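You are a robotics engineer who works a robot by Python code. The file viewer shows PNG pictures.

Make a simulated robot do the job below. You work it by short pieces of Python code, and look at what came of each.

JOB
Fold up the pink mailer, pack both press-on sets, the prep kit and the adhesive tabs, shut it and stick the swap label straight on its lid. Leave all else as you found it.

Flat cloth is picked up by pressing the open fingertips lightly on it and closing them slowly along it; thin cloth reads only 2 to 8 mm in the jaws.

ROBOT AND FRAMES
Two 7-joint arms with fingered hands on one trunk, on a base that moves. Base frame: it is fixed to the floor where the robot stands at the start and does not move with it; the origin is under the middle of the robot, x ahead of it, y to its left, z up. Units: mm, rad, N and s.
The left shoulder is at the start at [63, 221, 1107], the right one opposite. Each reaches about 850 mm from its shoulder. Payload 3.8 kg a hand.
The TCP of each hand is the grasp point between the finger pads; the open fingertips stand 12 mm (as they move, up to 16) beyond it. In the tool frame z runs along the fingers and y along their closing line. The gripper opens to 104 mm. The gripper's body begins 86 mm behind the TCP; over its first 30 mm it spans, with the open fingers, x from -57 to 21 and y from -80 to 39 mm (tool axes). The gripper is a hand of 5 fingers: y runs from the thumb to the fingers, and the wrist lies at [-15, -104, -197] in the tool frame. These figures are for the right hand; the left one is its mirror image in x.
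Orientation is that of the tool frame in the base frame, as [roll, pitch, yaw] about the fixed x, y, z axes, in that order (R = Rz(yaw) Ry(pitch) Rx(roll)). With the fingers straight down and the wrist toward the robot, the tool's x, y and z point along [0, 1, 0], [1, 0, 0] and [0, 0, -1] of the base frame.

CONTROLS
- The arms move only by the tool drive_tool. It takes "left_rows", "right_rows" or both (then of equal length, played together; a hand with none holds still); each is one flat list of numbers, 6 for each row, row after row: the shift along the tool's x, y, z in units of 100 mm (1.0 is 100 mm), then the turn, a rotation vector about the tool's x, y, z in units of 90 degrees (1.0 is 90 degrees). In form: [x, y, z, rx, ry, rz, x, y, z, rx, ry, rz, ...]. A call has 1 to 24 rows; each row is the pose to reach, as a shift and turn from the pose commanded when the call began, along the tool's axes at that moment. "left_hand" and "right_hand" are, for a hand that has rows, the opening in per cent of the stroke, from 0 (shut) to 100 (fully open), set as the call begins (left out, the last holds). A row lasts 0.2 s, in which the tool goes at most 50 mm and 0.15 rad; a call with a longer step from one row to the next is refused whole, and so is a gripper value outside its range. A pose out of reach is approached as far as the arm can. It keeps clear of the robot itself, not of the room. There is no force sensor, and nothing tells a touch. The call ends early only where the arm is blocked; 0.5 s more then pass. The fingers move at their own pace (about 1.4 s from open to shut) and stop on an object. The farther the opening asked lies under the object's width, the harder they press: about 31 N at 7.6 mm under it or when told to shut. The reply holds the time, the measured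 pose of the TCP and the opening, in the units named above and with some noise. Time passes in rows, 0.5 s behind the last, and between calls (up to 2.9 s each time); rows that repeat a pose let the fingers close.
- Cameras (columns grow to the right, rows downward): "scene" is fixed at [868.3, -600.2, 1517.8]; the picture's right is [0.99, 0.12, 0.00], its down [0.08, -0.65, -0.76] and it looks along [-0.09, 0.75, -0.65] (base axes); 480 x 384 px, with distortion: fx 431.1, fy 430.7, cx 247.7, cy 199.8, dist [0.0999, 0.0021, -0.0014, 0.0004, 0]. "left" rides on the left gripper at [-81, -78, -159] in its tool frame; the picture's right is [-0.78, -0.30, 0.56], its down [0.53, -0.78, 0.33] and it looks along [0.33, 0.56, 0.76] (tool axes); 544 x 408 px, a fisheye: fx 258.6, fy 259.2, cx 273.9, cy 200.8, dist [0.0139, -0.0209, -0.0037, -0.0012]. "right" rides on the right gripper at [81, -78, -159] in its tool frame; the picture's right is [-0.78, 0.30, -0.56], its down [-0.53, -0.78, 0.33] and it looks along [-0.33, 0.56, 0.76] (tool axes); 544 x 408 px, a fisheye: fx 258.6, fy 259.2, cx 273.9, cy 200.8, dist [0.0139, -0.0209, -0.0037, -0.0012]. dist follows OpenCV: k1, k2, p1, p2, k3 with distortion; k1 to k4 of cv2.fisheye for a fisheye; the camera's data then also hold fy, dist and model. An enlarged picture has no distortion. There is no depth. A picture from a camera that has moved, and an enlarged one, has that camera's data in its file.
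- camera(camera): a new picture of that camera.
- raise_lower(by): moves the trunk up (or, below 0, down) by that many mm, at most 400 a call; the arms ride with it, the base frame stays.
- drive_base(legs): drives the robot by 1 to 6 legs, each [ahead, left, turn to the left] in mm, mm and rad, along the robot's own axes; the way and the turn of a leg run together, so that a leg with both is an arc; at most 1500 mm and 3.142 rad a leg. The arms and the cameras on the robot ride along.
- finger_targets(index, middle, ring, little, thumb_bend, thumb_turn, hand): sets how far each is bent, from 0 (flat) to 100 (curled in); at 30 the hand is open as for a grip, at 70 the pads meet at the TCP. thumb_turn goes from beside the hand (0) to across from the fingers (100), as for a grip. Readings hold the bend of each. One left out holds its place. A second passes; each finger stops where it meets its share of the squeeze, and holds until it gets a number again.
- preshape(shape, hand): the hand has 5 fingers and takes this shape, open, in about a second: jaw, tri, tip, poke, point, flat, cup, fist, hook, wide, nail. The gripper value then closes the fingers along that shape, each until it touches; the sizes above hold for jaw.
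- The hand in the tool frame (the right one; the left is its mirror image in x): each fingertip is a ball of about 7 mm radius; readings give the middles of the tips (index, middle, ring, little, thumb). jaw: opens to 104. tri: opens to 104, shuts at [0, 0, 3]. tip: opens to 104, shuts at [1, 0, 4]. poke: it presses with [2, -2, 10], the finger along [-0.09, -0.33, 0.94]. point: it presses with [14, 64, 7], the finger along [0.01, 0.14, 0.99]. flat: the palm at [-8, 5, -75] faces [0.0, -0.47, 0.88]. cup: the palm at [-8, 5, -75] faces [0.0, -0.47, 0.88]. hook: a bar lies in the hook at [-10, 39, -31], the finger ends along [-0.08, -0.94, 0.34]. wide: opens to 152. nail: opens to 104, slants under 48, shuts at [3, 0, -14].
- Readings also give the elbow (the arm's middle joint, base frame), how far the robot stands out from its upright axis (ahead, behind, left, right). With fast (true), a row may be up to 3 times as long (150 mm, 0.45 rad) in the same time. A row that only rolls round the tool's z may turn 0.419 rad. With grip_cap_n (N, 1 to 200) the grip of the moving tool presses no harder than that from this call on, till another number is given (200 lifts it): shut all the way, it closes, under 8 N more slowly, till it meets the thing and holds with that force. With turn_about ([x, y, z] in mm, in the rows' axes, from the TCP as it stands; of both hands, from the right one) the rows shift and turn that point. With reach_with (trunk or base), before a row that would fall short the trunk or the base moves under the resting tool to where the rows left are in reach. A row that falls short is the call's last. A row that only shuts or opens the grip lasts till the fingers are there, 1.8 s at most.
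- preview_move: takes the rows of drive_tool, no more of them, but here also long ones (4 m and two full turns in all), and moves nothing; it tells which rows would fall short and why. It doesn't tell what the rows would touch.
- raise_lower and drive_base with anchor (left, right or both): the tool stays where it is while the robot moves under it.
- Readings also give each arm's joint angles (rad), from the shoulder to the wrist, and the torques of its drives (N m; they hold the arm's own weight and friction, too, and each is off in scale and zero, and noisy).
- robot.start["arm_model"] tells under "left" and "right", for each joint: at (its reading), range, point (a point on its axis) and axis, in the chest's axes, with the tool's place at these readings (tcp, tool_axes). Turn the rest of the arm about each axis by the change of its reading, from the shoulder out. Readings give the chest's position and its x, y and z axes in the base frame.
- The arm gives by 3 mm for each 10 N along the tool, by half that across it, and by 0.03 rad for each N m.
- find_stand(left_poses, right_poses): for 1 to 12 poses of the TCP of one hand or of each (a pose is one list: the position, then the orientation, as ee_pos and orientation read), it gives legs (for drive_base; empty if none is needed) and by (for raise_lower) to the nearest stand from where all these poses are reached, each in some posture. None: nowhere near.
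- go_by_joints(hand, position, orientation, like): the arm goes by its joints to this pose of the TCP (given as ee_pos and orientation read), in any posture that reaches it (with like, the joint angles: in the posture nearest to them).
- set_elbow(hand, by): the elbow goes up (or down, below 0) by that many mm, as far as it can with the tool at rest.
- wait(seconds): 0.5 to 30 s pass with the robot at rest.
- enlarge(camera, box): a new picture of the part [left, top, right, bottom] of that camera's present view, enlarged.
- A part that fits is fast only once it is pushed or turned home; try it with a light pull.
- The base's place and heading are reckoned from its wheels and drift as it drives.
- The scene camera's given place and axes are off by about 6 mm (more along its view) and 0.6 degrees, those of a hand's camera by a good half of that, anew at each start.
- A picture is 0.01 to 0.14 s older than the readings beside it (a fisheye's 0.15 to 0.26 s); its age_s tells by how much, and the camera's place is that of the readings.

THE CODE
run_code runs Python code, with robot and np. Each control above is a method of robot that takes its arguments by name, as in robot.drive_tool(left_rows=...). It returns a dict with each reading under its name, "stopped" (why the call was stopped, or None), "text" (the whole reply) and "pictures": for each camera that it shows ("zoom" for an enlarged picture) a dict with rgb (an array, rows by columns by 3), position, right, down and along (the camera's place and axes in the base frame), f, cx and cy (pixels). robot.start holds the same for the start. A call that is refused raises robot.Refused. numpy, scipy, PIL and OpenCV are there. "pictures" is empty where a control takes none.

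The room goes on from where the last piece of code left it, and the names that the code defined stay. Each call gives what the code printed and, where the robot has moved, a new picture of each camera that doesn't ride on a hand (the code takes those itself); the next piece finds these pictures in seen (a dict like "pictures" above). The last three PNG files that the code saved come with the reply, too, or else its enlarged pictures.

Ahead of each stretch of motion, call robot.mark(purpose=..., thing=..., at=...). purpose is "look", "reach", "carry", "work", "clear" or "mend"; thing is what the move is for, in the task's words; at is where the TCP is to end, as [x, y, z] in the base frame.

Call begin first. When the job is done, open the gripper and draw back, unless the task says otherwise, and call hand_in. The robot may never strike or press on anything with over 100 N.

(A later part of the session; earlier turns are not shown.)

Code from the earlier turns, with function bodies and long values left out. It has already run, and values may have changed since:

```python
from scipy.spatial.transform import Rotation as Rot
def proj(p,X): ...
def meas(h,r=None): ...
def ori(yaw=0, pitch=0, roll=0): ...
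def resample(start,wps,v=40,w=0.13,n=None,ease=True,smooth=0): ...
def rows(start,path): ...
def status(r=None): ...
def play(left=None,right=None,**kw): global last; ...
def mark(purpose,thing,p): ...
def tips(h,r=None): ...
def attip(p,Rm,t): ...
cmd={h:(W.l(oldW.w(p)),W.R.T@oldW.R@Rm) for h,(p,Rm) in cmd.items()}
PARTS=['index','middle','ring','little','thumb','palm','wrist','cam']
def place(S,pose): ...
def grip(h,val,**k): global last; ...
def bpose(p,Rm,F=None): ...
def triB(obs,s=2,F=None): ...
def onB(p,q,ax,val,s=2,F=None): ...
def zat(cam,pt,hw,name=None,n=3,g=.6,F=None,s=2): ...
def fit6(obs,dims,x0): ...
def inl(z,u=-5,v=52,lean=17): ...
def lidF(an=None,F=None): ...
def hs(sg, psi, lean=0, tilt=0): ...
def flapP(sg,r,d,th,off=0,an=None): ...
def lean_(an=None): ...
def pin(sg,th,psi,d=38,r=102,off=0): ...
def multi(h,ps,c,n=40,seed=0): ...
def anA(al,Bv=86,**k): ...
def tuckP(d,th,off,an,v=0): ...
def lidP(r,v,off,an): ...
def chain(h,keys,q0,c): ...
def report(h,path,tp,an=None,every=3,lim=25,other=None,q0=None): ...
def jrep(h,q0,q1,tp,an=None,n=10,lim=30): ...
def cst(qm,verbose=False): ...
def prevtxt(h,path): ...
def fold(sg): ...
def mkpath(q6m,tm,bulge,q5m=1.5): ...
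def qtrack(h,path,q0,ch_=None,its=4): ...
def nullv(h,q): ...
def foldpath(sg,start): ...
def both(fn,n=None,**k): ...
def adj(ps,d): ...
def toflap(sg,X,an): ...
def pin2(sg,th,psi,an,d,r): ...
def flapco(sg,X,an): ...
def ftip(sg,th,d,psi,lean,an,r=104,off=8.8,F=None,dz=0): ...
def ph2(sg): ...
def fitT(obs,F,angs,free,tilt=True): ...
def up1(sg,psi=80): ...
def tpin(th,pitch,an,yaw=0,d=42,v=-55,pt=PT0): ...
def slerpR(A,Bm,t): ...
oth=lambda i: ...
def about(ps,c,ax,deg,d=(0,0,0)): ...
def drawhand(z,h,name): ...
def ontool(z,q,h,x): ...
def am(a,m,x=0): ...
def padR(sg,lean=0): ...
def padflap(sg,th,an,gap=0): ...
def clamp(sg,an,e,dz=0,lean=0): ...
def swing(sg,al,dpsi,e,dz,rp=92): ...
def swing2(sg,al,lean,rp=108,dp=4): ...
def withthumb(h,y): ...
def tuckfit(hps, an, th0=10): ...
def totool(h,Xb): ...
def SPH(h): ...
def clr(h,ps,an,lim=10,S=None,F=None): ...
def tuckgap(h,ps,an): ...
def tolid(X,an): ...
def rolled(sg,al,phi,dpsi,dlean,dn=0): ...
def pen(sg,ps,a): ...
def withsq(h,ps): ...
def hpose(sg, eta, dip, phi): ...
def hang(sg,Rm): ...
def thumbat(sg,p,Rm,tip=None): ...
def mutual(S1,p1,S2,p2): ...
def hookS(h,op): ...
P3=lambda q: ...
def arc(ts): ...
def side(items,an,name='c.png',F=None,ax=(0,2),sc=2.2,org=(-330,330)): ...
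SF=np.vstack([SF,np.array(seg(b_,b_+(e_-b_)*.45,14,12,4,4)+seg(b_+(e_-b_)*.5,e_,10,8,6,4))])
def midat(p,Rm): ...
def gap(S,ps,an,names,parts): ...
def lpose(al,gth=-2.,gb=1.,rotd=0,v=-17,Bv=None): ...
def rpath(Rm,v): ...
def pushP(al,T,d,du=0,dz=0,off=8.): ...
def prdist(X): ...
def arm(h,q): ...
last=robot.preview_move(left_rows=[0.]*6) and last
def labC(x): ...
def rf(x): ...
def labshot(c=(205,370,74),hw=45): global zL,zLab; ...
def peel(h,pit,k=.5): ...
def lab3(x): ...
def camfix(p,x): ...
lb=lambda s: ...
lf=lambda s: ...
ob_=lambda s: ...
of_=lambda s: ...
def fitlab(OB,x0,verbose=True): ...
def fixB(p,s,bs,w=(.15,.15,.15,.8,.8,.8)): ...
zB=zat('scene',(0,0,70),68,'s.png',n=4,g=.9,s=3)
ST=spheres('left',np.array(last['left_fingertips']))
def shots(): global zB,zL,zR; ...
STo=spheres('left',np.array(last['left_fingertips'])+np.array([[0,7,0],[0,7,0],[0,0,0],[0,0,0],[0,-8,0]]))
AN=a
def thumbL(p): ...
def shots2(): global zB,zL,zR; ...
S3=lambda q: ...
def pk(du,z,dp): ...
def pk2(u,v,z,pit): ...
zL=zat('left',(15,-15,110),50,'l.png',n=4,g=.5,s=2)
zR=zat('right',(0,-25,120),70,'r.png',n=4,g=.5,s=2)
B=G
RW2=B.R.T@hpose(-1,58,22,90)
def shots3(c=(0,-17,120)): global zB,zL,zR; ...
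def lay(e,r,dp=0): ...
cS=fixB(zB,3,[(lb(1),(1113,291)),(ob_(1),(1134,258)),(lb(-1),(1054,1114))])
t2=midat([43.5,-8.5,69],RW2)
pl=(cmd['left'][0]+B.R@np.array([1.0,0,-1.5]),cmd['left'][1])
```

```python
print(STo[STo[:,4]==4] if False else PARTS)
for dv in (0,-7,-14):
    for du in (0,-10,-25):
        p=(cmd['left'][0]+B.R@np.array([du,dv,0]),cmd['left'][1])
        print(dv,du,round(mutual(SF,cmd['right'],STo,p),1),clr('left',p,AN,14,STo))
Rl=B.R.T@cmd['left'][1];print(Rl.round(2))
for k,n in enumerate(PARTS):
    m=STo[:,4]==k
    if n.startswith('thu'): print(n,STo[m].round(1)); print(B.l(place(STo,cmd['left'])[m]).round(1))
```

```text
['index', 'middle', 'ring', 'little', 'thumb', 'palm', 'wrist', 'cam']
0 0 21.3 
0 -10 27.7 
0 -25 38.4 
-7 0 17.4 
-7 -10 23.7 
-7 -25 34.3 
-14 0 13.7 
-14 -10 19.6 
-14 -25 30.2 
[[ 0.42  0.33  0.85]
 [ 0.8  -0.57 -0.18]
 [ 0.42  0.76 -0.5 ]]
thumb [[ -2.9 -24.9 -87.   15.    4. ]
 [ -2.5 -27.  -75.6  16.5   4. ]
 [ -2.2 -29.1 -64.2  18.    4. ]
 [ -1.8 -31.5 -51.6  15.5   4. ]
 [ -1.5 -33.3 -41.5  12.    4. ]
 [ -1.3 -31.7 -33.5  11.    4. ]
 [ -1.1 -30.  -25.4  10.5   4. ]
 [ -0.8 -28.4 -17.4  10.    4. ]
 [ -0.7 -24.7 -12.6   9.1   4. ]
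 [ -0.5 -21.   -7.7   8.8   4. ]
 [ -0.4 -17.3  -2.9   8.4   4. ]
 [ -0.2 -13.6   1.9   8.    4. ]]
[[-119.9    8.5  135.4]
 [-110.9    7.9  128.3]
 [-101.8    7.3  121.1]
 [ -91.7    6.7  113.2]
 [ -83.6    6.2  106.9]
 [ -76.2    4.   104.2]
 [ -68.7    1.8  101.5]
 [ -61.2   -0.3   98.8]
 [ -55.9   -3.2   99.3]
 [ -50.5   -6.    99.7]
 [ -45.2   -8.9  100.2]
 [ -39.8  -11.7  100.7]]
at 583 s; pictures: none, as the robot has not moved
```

```python
def lshift(d,dR=np.eye(3)): return (cmd['left'][0]+B.R@np.array(d,float),cmd['left'][1])
pl=lshift([0,-7,0]);t3=midat([43,-8.5,74],RW2)
mark('mend','swap label: turn it straight again',pl[0])
okprev=play(left=[cmd['left']]+resample(cmd['left'],[pl],n=2),right=[t3]*3);status()
print(B.l(tips('left')).round(1));print(B.l(tips('right')).round(1))
z1=zat('scene',(5,-15,80),40,'a.png',n=4,g=1.0,s=3)
z2=zat('right',(-35,-8,90),60,'b.png',n=3,g=.6,s=2)
z3=zat('left',(-35,-8,90),60,'c.png',n=3,g=.45,s=2)
```

```text
left pos [ 73.2  -8.7 112.7] err [-1.3  0.7  0.7] roterr [-0.2  0.1 -0.1] open 29.3 q [ 0.61  0.35 -1.33  1.59 -1.13 -0.89  1.36]
right pos [108.  -58.   26.7] err [1.9 3.1 4.6] roterr [ 0.7 -0.2  0.2] open 164.8 q [ 0.99  0.65 -1.32  1.08  2.25 -0.72 -1.43]
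t 583.9 stopped None
[[-31.4 -45.  124.3]
 [-23.6 -31.2 130.1]
 [-76.    8.9 145.3]
 [-78.2  19.7 152.3]
 [-43.  -12.8  93.8]]
[[  19.7   -3.    80.5]
 [  44.5   -6.9   81.2]
 [  58.3  -26.1   79.4]
 [  64.3  -58.8   86.5]
 [-143.   -81.6   96.6]]
at 584 s; pictures: scene, a.png, b.png, c.png
```

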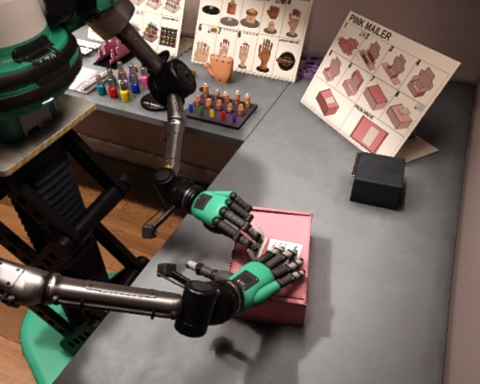

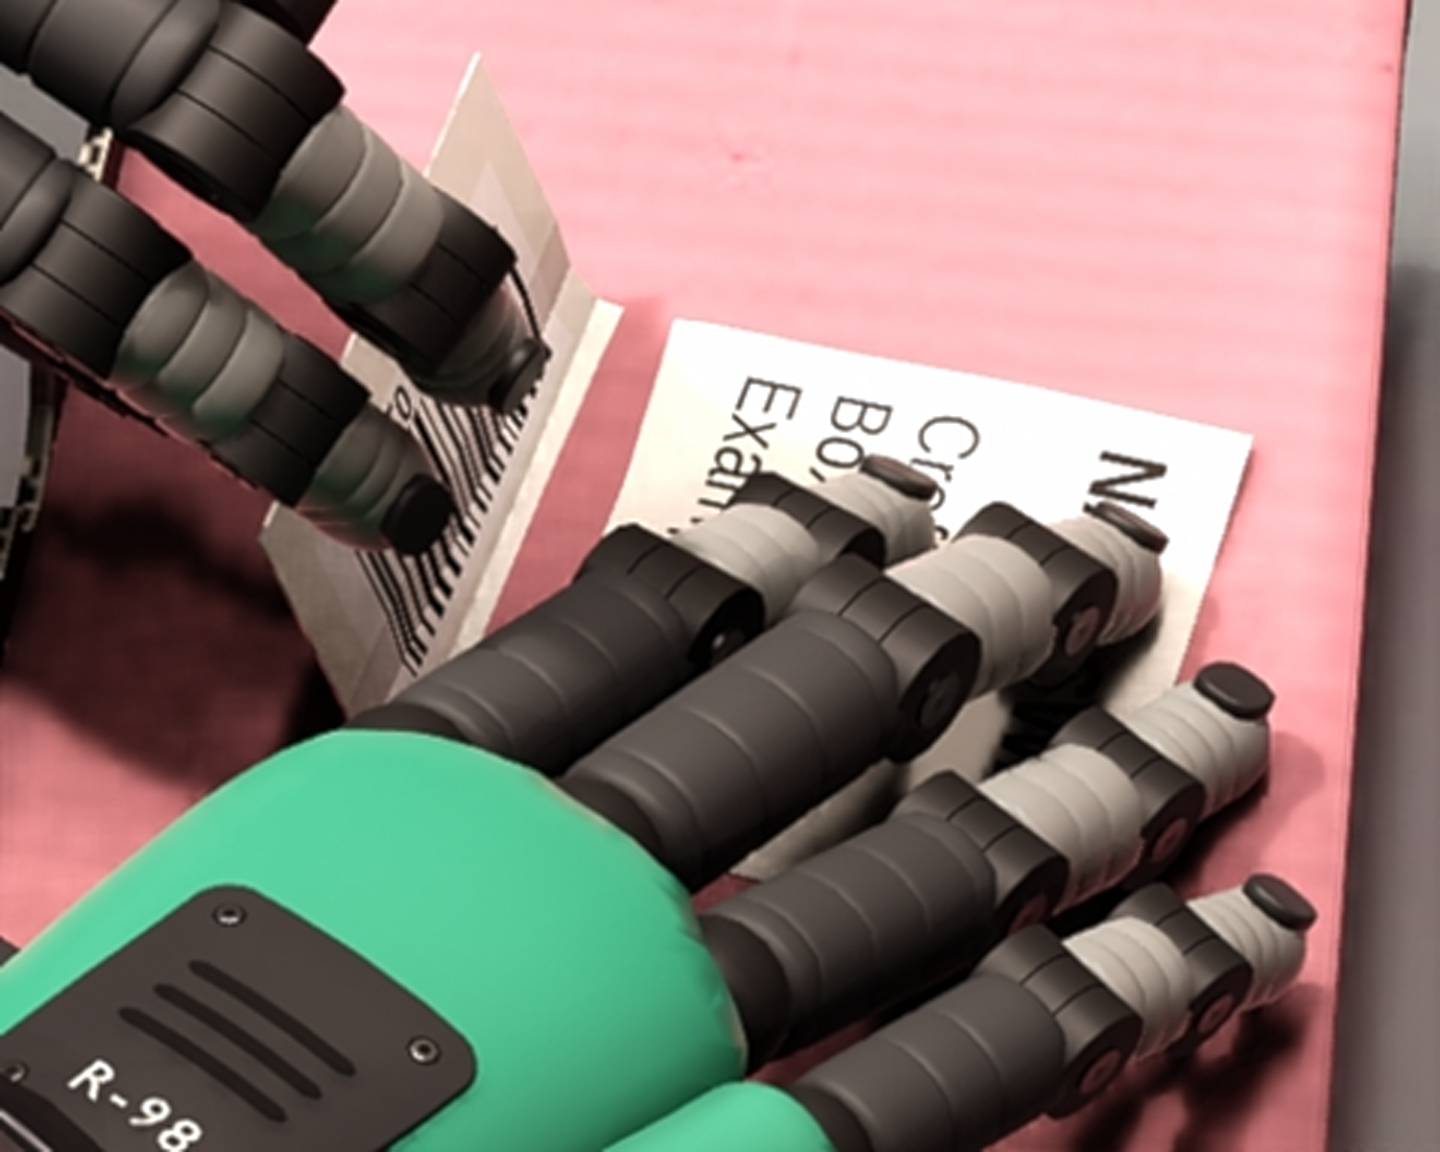

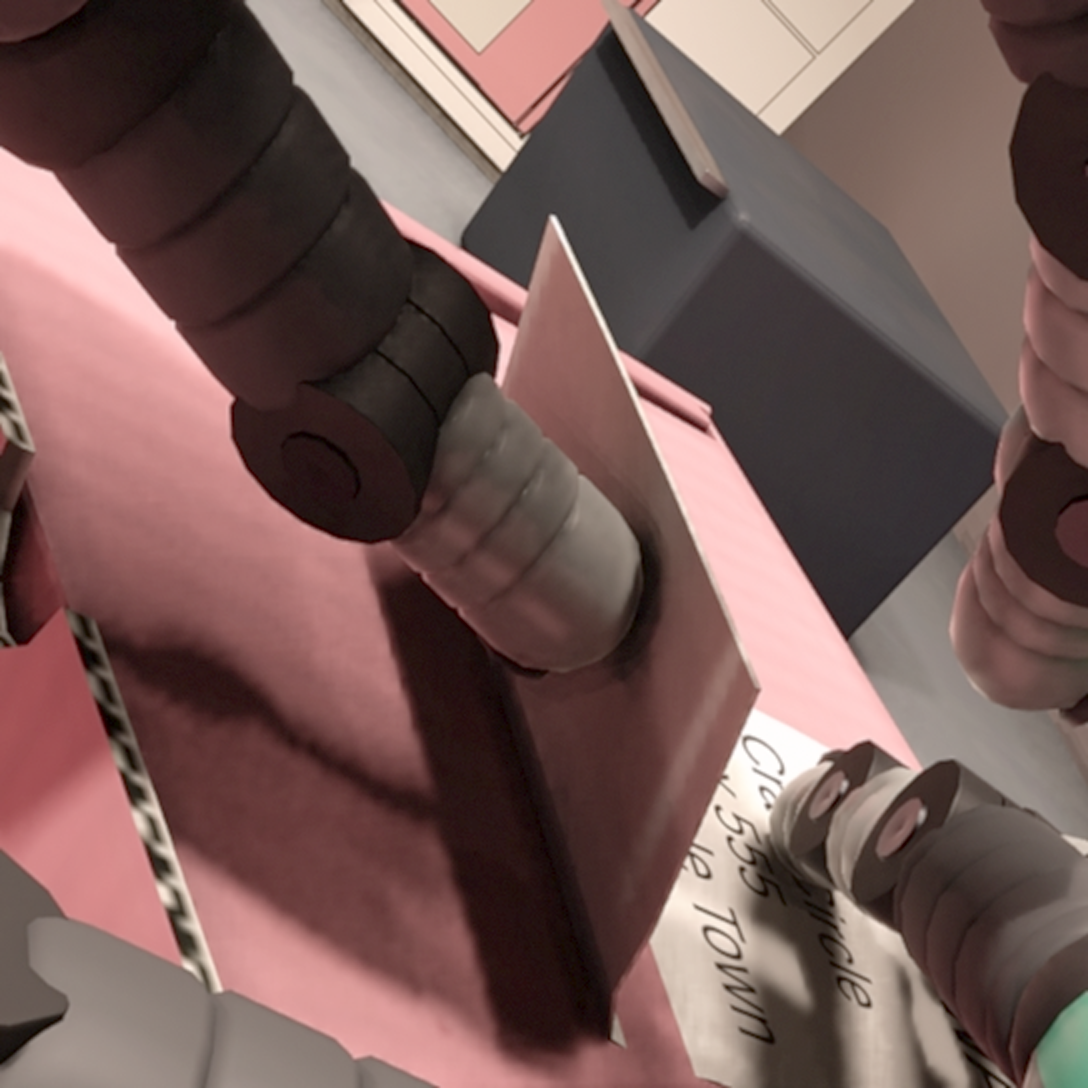

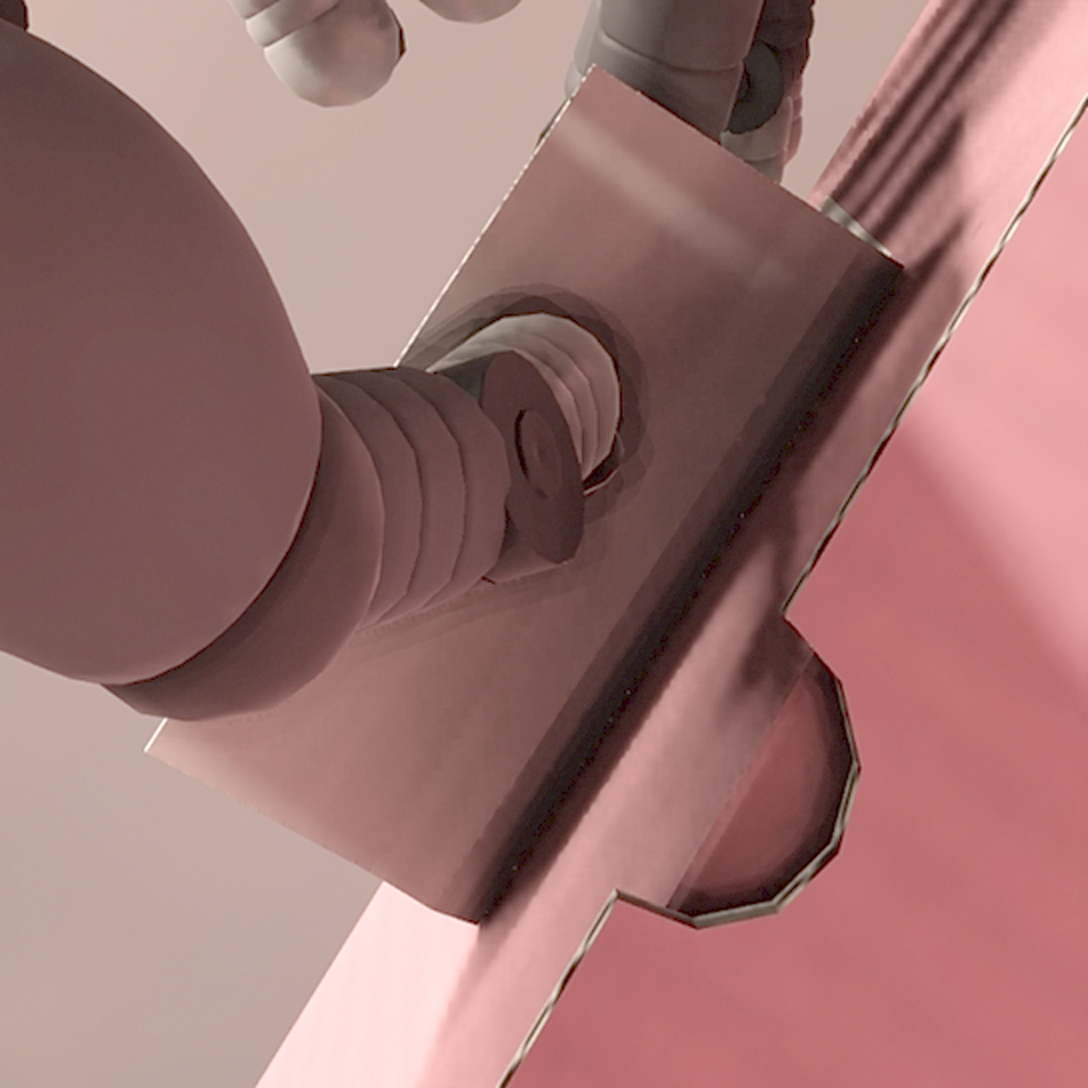

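```python
t4=midat([30,-70,98],RW2)
mark('mend','swap label: lift the fingers off it to straighten it',t4[0])
path=resample(cmd['right'],[midat([43,-9,92],RW2),t4],v=28)
print([round(mutual(SF,p,STo,cmd['left'])) for p in path])
okprev=play(right=path);status()
zB=zat('scene',(0,0,85),72,'a.png',n=4,g=.9,s=3)
z2=zat('right',(-10,-8,85),75,'b.png',n=3,g=.6,s=2)
z3=zat('left',(-25,-8,90),70,'c.png',n=3,g=.45,s=2)
```

```text
[10, 17, 25, 33]
left pos [ 73.3  -8.8 112.7] err [-1.2  0.6  0.7] roterr [-0.2  0.1 -0.1] open 29.3 q [ 0.61  0.36 -1.33  1.6  -1.13 -0.89  1.36]
right pos [ 108.8 -123.8   47.3] err [2.6 0.2 1.2] roterr [0.2 0.  0.2] open 164.8 q [ 1.01  0.76 -1.29  1.09  2.3  -0.83 -1.48]
t 585.1 stopped None
at 585 s; pictures: scene, a.png, b.png, c.png
```

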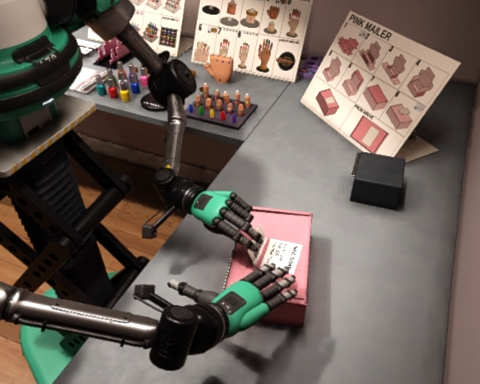

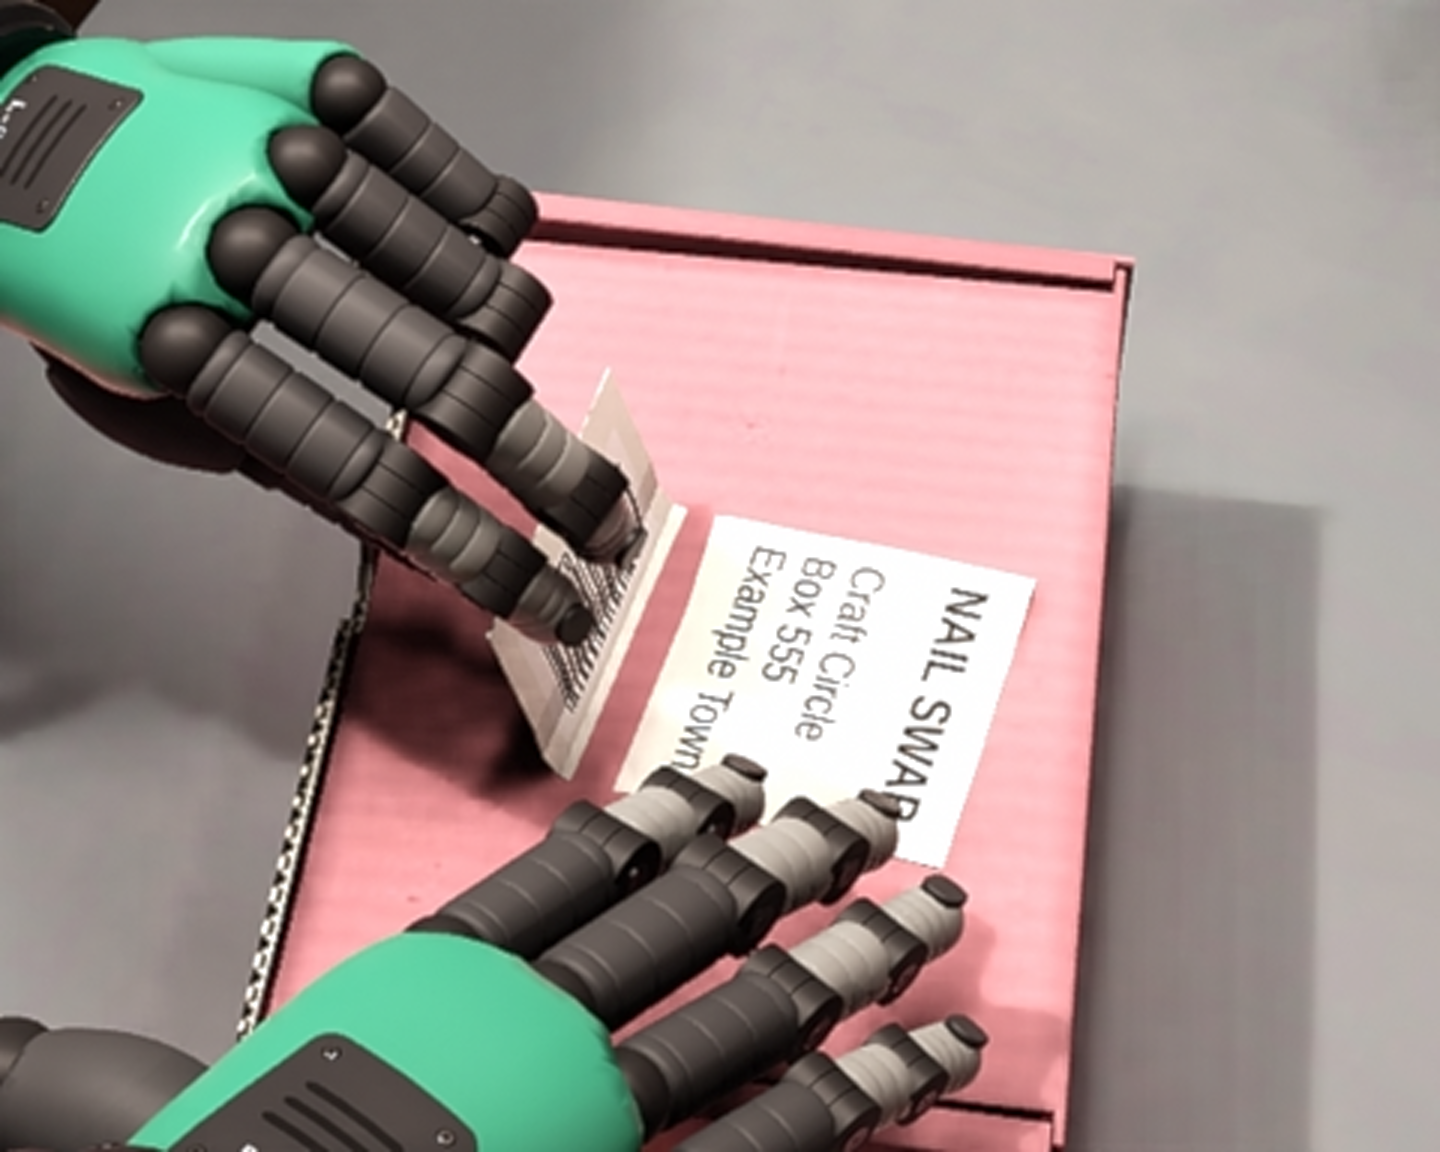

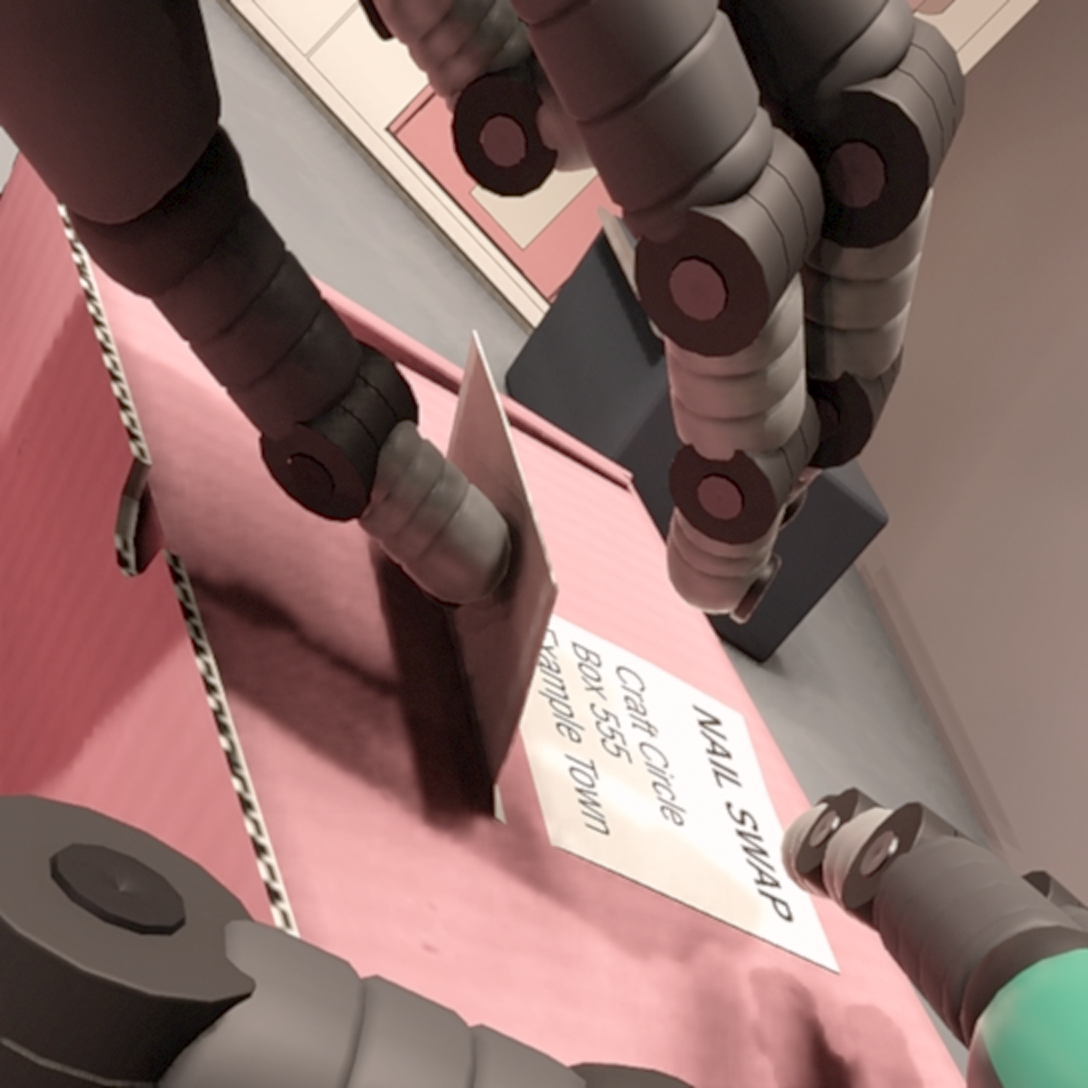

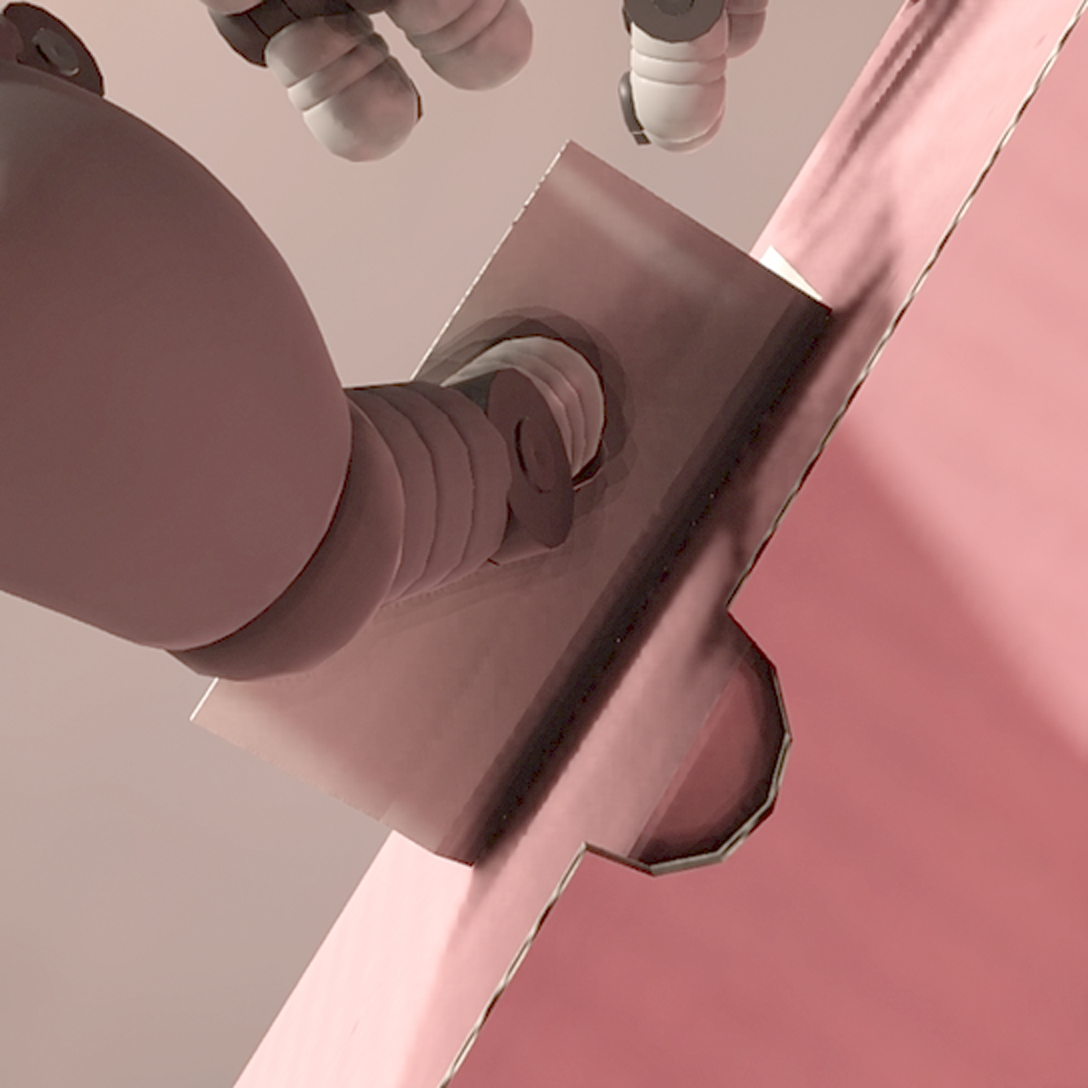

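```python
print(last['left_fingertips'],last['left_bend'])
FL=onB(cS,(1036,580),2,75.2,3);FR=onB(cS,(942,868),2,74.9,3);print(FL,FR,np.linalg.norm(FL-FR),np.degrees(np.arctan2(FR[0]-FL[0],FL[1]-FR[1])))
e1=onB(cS,(716,516),2,72.6,3);e2=onB(cS,(614,790),2,72.2,3);print(e1,e2,np.degrees(np.arctan2(FL[1]-e1[1],FL[0]-e1[0])),np.degrees(np.arctan2(FR[1]-e2[1],FR[0]-e2[0])))
print('near corners',triB([(cS,np.array((609,368))*2/3),(z2,(475,331))]),triB([(cS,np.array((488,635))*2/3),(z2,(556,588))]))
print('near corners L',triB([(cS,np.array((609,368))*2/3),(z3,(191,718))]),triB([(cS,np.array((488,635))*2/3),(z3,(570,140))]))
print([ (j['range']) for j in robot.start['arm_model']['left']['joints']] if 'joints' in robot.start['arm_model']['left'] else robot.start['arm_model']['left'].keys())
```

```text
[[-8.4, 22.3, 3.5], [8.4, 21.4, 4.6], [24.9, -6.9, -54.6], [35.6, -8.5, -61.9], [-0.2, -22.8, 3.1]] [58.0, 59.0, 95.0, 96.0, 58.0, 100.0]
[60.3 20.9 75.2] [ 47.3 -55.4  74.9] 77.40012919885858 -9.669209212803162
[-5.8 30.6 72.6] [-16.8 -44.3  72.2] -8.348417138268234 -9.82430740634701
near corners (array([-29. ,  35. , 106.4]), array([0.7, 0.7])) (array([-41.6, -40.6, 106.6]), array([1.2, 1.2]))
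near corners L (array([-29.2,  34.4, 107.2]), array([0.5, 0.5])) (array([-42.3, -40.6, 106.9]), array([0.9, 0.9]))
dict_keys(['at', 'range', 'point', 'axis', 'slides', 'tcp', 'tool_axes'])
at 585 s; pictures: none, as the robot has not moved
```

```python
print(np.round(robot.start['arm_model']['left']['range'],2))
ps=-9.6
hng=np.array([-22.8,-4.2,72.3])
def Lpin(psi,ang1,hng,s=25,off=-2.0):
    Rm=ori(psi,90-ang1,0);c=hng-s*Rm[:,2]+off*Rm[:,1]
    return c-3.5*Rm[:,2],Rm
for a1 in (70,60,50):
    p,Rm=Lpin(ps,a1,hng);tg=bpose(p,Rm)
    path=resample(cmd['left'],[tg],v=20)
    Q=qtrack('left',path,last['left_joint angles'])
    print(a1,p.round(1),len(path),Q[-1].round(2),'thumb open15',(p+Rm@[0,-15,3]).round(1),clr('left',tg,AN,20,STo))
    for m in ([5,-72,70],[30,-72,70],[44,-10,70],[30,-17,70],[22,-17,70]):
        print('   ',m,round(mutual(SF,midat(m,RW2),ST,tg),1),round(mutual(SF,midat(m,RW2),STo,tg),1))
print(robot.preview_move(left_rows=rows(cmd['left'],resample(cmd['left'],[bpose(*Lpin(ps,70,hng))],v=20)))['text'][:500])
```

```text
[[-1.15  2.97]
 [-0.4   2.57]
 [-2.57  2.57]
 [ 0.03  2.51]
 [-2.86  2.86]
 [-2.01  2.01]
 [-3.    3.  ]]
70 [-34.3  -2.3  98.4] 8 [ 0.56  0.16 -0.99  1.66 -0.34 -1.29  1.08] thumb open15 [-47.2  -0.1  90.4] lid/thu:14 lid/ind:20
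    [5, -72, 70] 45.1 44.2
    [30, -72, 70] 53.7 51.2
    [44, -10, 70] 23.8 20.6
    [30, -17, 70] 17.8 15.1
    [22, -17, 70] 12.3 10.1
60 [-38.6  -1.5  96. ] 7 [ 0.5   0.2  -1.05  1.68 -0.58 -1.21  1.22] thumb open15 [-49.9   0.4  85.9] lid/thu:9 F/thu:13 T/thu:18 lid/ind:20
    [5, -72, 70] 46.2 45.3
    [30, -72, 70] 56.1 53.9
    [44, -10, 70] 26.9 23.9
    [30, -17, 70] 20.6 18.1
    [22, -17, 70] 14.9 12.9
50 [-42.4  -0.9  92.8] 6 [ 0.46  0.22 -1.12  1.65 -0.83 -1.16  1.4 ] thumb open15 [-51.8   0.7  80.9] F/thu:4 lid/thu:5 T/thu:10 lid/ind:19
    [5, -72, 70] 47.2 46.4
    [30, -72, 70] 58.3 56.4
    [44, -10, 70] 29.9 27.2
    [30, -17, 70] 23.3 21.1
    [22, -17, 70] 17.3 15.5
every row is in reach
left fingertips at the last pose, as now bent (base frame): [[829.0, -16.0, 905.0], [833.0, 2.0, 905.0], [789.0, 26.0, 950.0], [788.0, 38.0, 957.0], [789.0, 1.0, 891.0]]
at 585 s; pictures: scene
```

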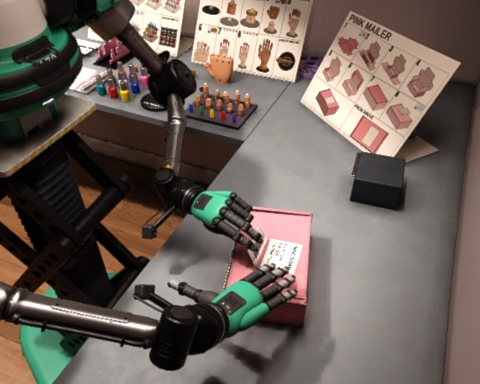

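```python
pT,RT=Lpin(ps,70,hng)
R0=B.R.T@cmd['left'][1];p0=B.l(cmd['left'][0])
th=np.array([0,-18,3.])
a0=p0+R0@th;a1=pT+RT@th
wp=[bpose(*attip(a0+(a1-a0)*t,slerpR(R0,RT,t),th)) for t in (0.25,.5,.75,1)]
pathL=resample(cmd['left'],wp,v=20)
for p in pathL:
    Rm=B.R.T@p[1];q=B.l(p[0]);print([(q+Rm@np.array(t)).round(0) for t in ([0,-18,3],[-8.4,17.5,3.5],[8.4,17,4.5])],clr('left',p,AN,12,STo))
for m in ([5,-72,68],[5,-66,68],[10,-68,68],[0,-66,68]):
    print(m,clr('right',midat(m,RW2),AN,8,SF))
```

```text
[array([-41., -15.,  96.]), array([-30., -41., 119.]), array([-23., -27., 125.])] 
[array([-42., -13.,  95.]), array([-28., -37., 118.]), array([-21., -23., 122.])] 
[array([-44., -10.,  94.]), array([-25., -33., 115.]), array([-19., -18., 119.])] 
[array([-45.,  -8.,  93.]), array([-23., -29., 113.]), array([-17., -14., 115.])] 
[array([-47.,  -6.,  92.]), array([-21., -25., 110.]), array([-16.,  -9., 111.])] 
[array([-48.,  -3.,  91.]), array([-20., -21., 107.]), array([-16.,  -4., 107.])] 
[array([-49.,  -1.,  90.]), array([-19., -16., 103.]), array([-16.,   0., 102.])] 
[array([-50.,   0.,  89.]), array([-18., -13., 101.]), array([-16.,   3., 100.])] 
[5, -72, 68] sR/rin:-8 lid/rin:-8 lid/mid:-8 iR/rin:-7 oR/rin:-5 dR/rin:-4 lid/ind:-4 oR/lit:-3 sR/lit:-2 sR/mid:-0 iR/mid:-0 sR/ind:3 oR/mid:3 dR/mid:3 iR/ind:3 eBR/lit:4 iR/lit:5 oR/ind:6 dR/lit:8 dR/ind:8
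[5, -66, 68] sR/lit:-8 lid/rin:-8 lid/mid:-8 oR/lit:-7 sR/rin:-6 iR/rin:-5 lid/ind:-4 oR/rin:-3 dR/rin:-3 iR/lit:-1 sR/mid:1 eBR/lit:2 dR/lit:2 iR/mid:2 lid/lit:3 sR/ind:5 oR/mid:5 iR/ind:5 dR/mid:5 oR/ind:8
[10, -68, 68] lid/mid:-8 lid/rin:-8 oR/lit:-7 sR/lit:-6 sR/rin:-6 iR/rin:-5 lid/ind:-4 dR/rin:-4 oR/rin:-3 sR/mid:1 iR/lit:1 eBR/lit:2 iR/mid:2 dR/lit:4 sR/ind:4 dR/mid:4 iR/ind:4 lid/lit:4 oR/mid:5 oR/ind:7
[0, -66, 68] lid/rin:-8 sR/lit:-8 lid/mid:-7 oR/lit:-7 sR/rin:-6 iR/rin:-5 lid/ind:-4 oR/rin:-3 dR/rin:-3 iR/lit:-1 sR/mid:1 iR/mid:2 dR/lit:2 lid/lit:3 eBR/lit:4 sR/ind:5 oR/mid:5 iR/ind:5 dR/mid:6 oR/ind:8
at 585 s; pictures: none, as the robot has not moved
```

```python
tR=midat([8,-69,69],RW2)
pathR=resample(cmd['right'],[midat([10,-69,86],RW2),tR],n=8)
mark('mend','swap label: pinch its raised end again to straighten it',pathL[-1][0])
okprev=play(left=pathL,right=pathR,left_hand=19.5);status()
print(last['left_fingertips']);print(B.l(tips('left')).round(1));print(B.l(tips('right')).round(1))
def sh3(c=(-25,-5,90),hw=60):
    global zB,zL,zR
    zB=zat('scene',(0,0,85),72,'a.png',n=4,g=.9,s=3)
    zR=zat('right',c,hw+10,'b.png',n=3,g=.6,s=2)
    zL=zat('left',c,hw+10,'c.png',n=3,g=.5,s=2)
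sh3()
```

```text
Traceback (most recent call last):
  File "code525", line 4, in <module>
    okprev=play(left=pathL,right=pathR,left_hand=19.5);status()
                                                       ~~~~~~^^
  File "code16", line 40, in status
    p,Rm=meas(h,r);print(h,'pos',p.round(1),'err',(p-cmd[h][0]).round(1),'roterr',np.degrees(Rot.from_matrix(Rm@cmd[h][1].T).as_rotvec()).round(1),'open',r[h+'_opening'],'q',np.round(r[h+'_joint angles'],2))
         ~~~~^^^^^
  File "code16", line 12, in meas
    r=r or last;Rm,t=RT(r,h);return W.l(t),W.R.T@Rm
                     ~~^^^^^
TypeError: 'numpy.ndarray' object is not callable
at 587 s; pictures: scene
```

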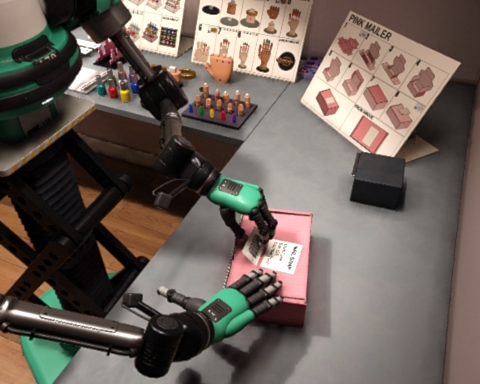

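```python
RTg=RT
def RT(r,h): return Rot.from_euler('xyz',r[h+'_orientation']).as_matrix(),np.array(r[h+'_ee_pos'],float)
print(okprev);status()
print(last['left_fingertips']);print(B.l(tips('left')).round(1));print(B.l(tips('right')).round(1))
import types
mine={'R0','p0','a0','a1','th','ps','FL','FR','e1','e2','pT','hng','tR','t2','t3','t4','pl','Rl','Rb','tg','tgt','wp','path','Q','z1','z2','z3','a','b','m','p','q','k','n','Rm','RT'}
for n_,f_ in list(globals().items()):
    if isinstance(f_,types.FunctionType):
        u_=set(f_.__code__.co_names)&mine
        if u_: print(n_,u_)
def sh3(c=(-25,-5,90),hw=60):
    global zB,zL,zR
    zB=zat('scene',(0,0,85),72,'a.png',n=4,g=.9,s=3)
    zR=zat('right',c,hw+10,'b.png',n=3,g=.6,s=2)
    zL=zat('left',c,hw+10,'c.png',n=3,g=.5,s=2)
sh3()
```

```text
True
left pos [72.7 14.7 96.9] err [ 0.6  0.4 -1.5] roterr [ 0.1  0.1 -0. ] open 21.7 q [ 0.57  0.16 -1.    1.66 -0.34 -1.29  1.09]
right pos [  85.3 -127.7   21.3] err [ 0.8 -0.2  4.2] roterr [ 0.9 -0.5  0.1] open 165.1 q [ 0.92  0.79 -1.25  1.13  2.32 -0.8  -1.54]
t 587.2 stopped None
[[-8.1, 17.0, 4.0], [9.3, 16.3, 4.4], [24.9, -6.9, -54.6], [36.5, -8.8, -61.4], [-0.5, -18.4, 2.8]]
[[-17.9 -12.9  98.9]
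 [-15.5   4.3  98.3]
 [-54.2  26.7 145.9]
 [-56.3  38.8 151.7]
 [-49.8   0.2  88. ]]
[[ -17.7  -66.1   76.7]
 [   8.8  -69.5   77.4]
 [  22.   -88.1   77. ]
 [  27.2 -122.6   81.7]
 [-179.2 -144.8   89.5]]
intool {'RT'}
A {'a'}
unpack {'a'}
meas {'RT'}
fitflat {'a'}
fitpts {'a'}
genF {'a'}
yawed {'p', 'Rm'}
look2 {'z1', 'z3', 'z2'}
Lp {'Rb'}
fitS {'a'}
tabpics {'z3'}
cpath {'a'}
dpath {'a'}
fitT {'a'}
at 587 s; pictures: a.png, b.png, c.png
```

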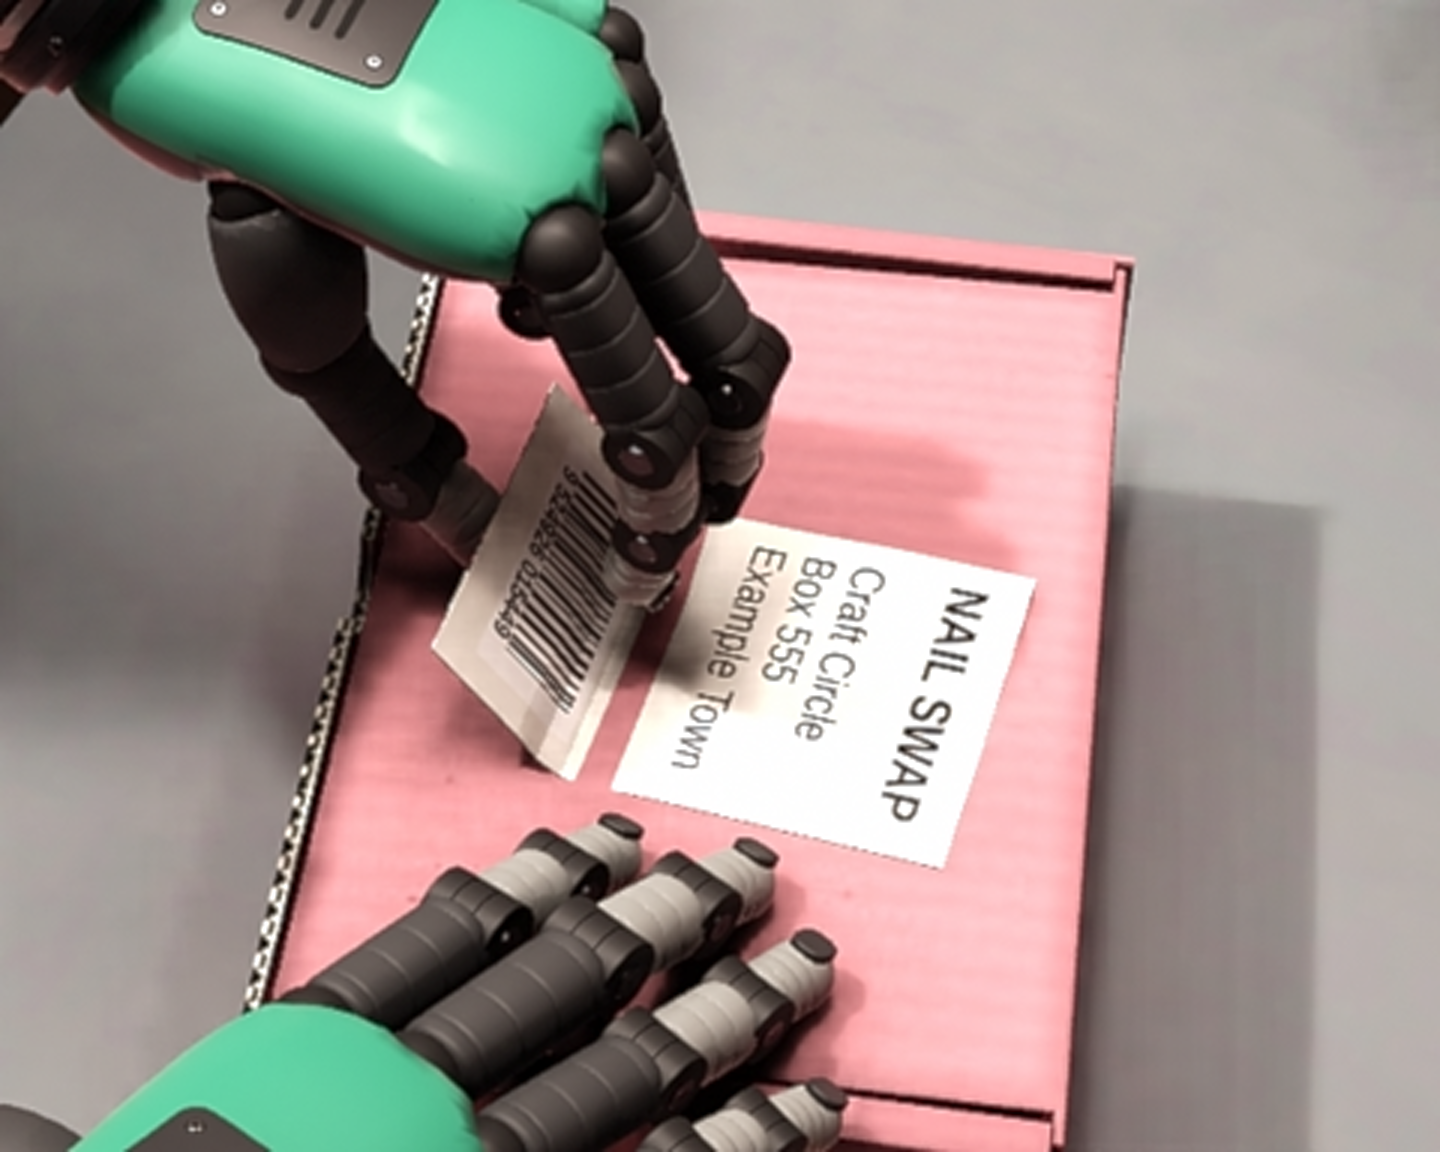

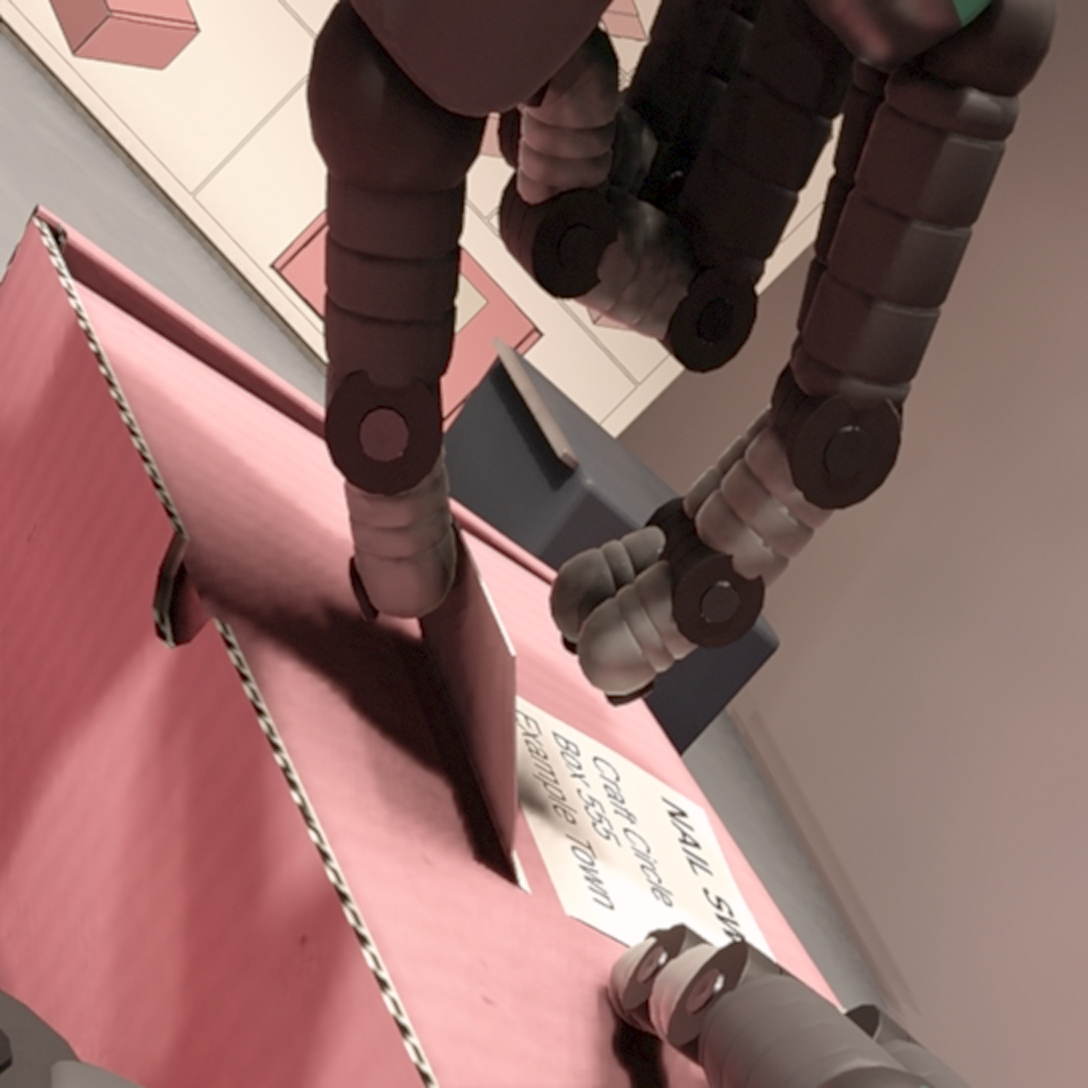

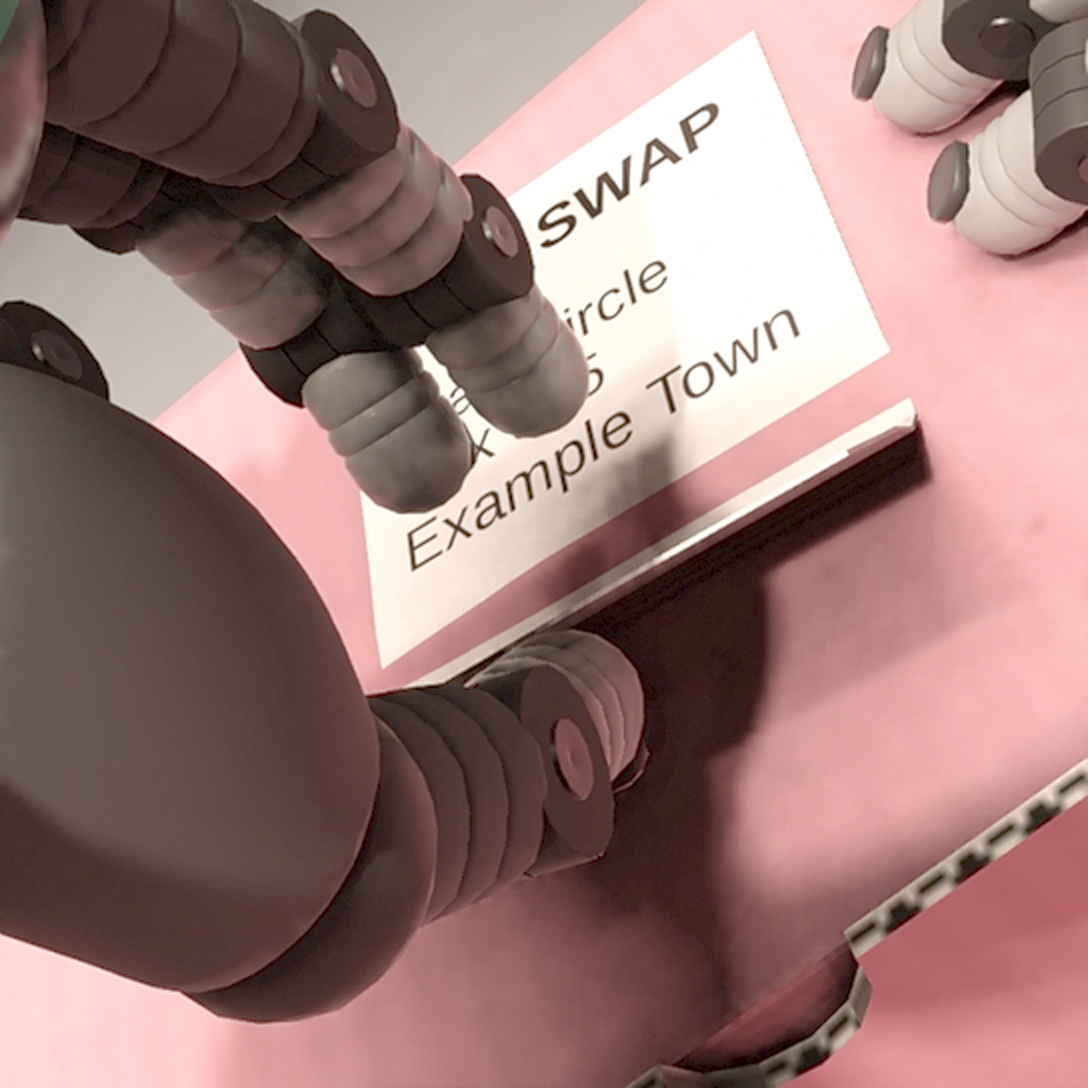

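```python
for z in (70.5,72.5,74.5):
    r_=onB(zL,(889,351),2,z);l_=onB(zL,(383,667),2,z);f_=onB(zL,(753,31),2,z+2.6)
    print(z,r_,l_,f_,np.linalg.norm(r_-l_).round(1),'centre v at u=-33:',((r_+l_)/2)[1]+(((r_+l_)/2)[0]+33)*np.tan(np.radians(9.6)))
print((proj(zL,tips('left'))[[0,1,4]]+.5)*2-.5)
print(B.l(meas('left')[0]))
```

```text
70.5 [-18.3 -44.2  70.5] [-8.3 30.7 70.5] [ 45.1 -54.3  73.1] 75.6 centre v at u=-33: -3.4179944068859482
72.5 [-20.4 -44.4  72.5] [-10.5  29.5  72.5] [ 42.2 -54.4  75.1] 74.6 centre v at u=-33: -4.481639687352708
74.5 [-22.4 -44.6  74.5] [-12.7  28.2  74.5] [ 39.2 -54.4  77.1] 73.4 centre v at u=-33: -5.586828100831872
[[527.81445124 384.6929501 ]
 [408.96151582 468.07751186]
 [572.29342007 718.06718424]]
[-33.63425233  -2.01381751  96.91198332]
at 587 s; pictures: none, as the robot has not moved
```

```python
grip('left',0,grip_cap_n=7.5);status()
print(B.l(tips('left')).round(1))
sh3()
```

```text
left opening 0.0 [[-8.8, 4.5, 5.5], [9.4, 4.7, 5.5], [24.9, -6.9, -54.6], [37.0, -7.9, -61.3], [-0.8, -9.4, 3.4]] 588.7
left pos [72.  14.3 99.2] err [-0.2 -0.   0.8] roterr [ 0.  -0.  -0.1] open 0.0 q [ 0.57  0.16 -1.    1.66 -0.34 -1.29  1.09]
right pos [  85.1 -127.6   21.4] err [ 0.7 -0.   4.3] roterr [ 0.9 -0.5  0.2] open 165.1 q [ 0.92  0.79 -1.25  1.13  2.32 -0.8  -1.55]
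t 588.7 stopped None
[[-29.9 -11.9  95.6]
 [-26.6   6.   95.7]
 [-55.   26.6 148.1]
 [-56.2  39.  154.1]
 [-42.1  -1.7  92.8]]
at 589 s; pictures: scene, a.png, b.png, c.png
```

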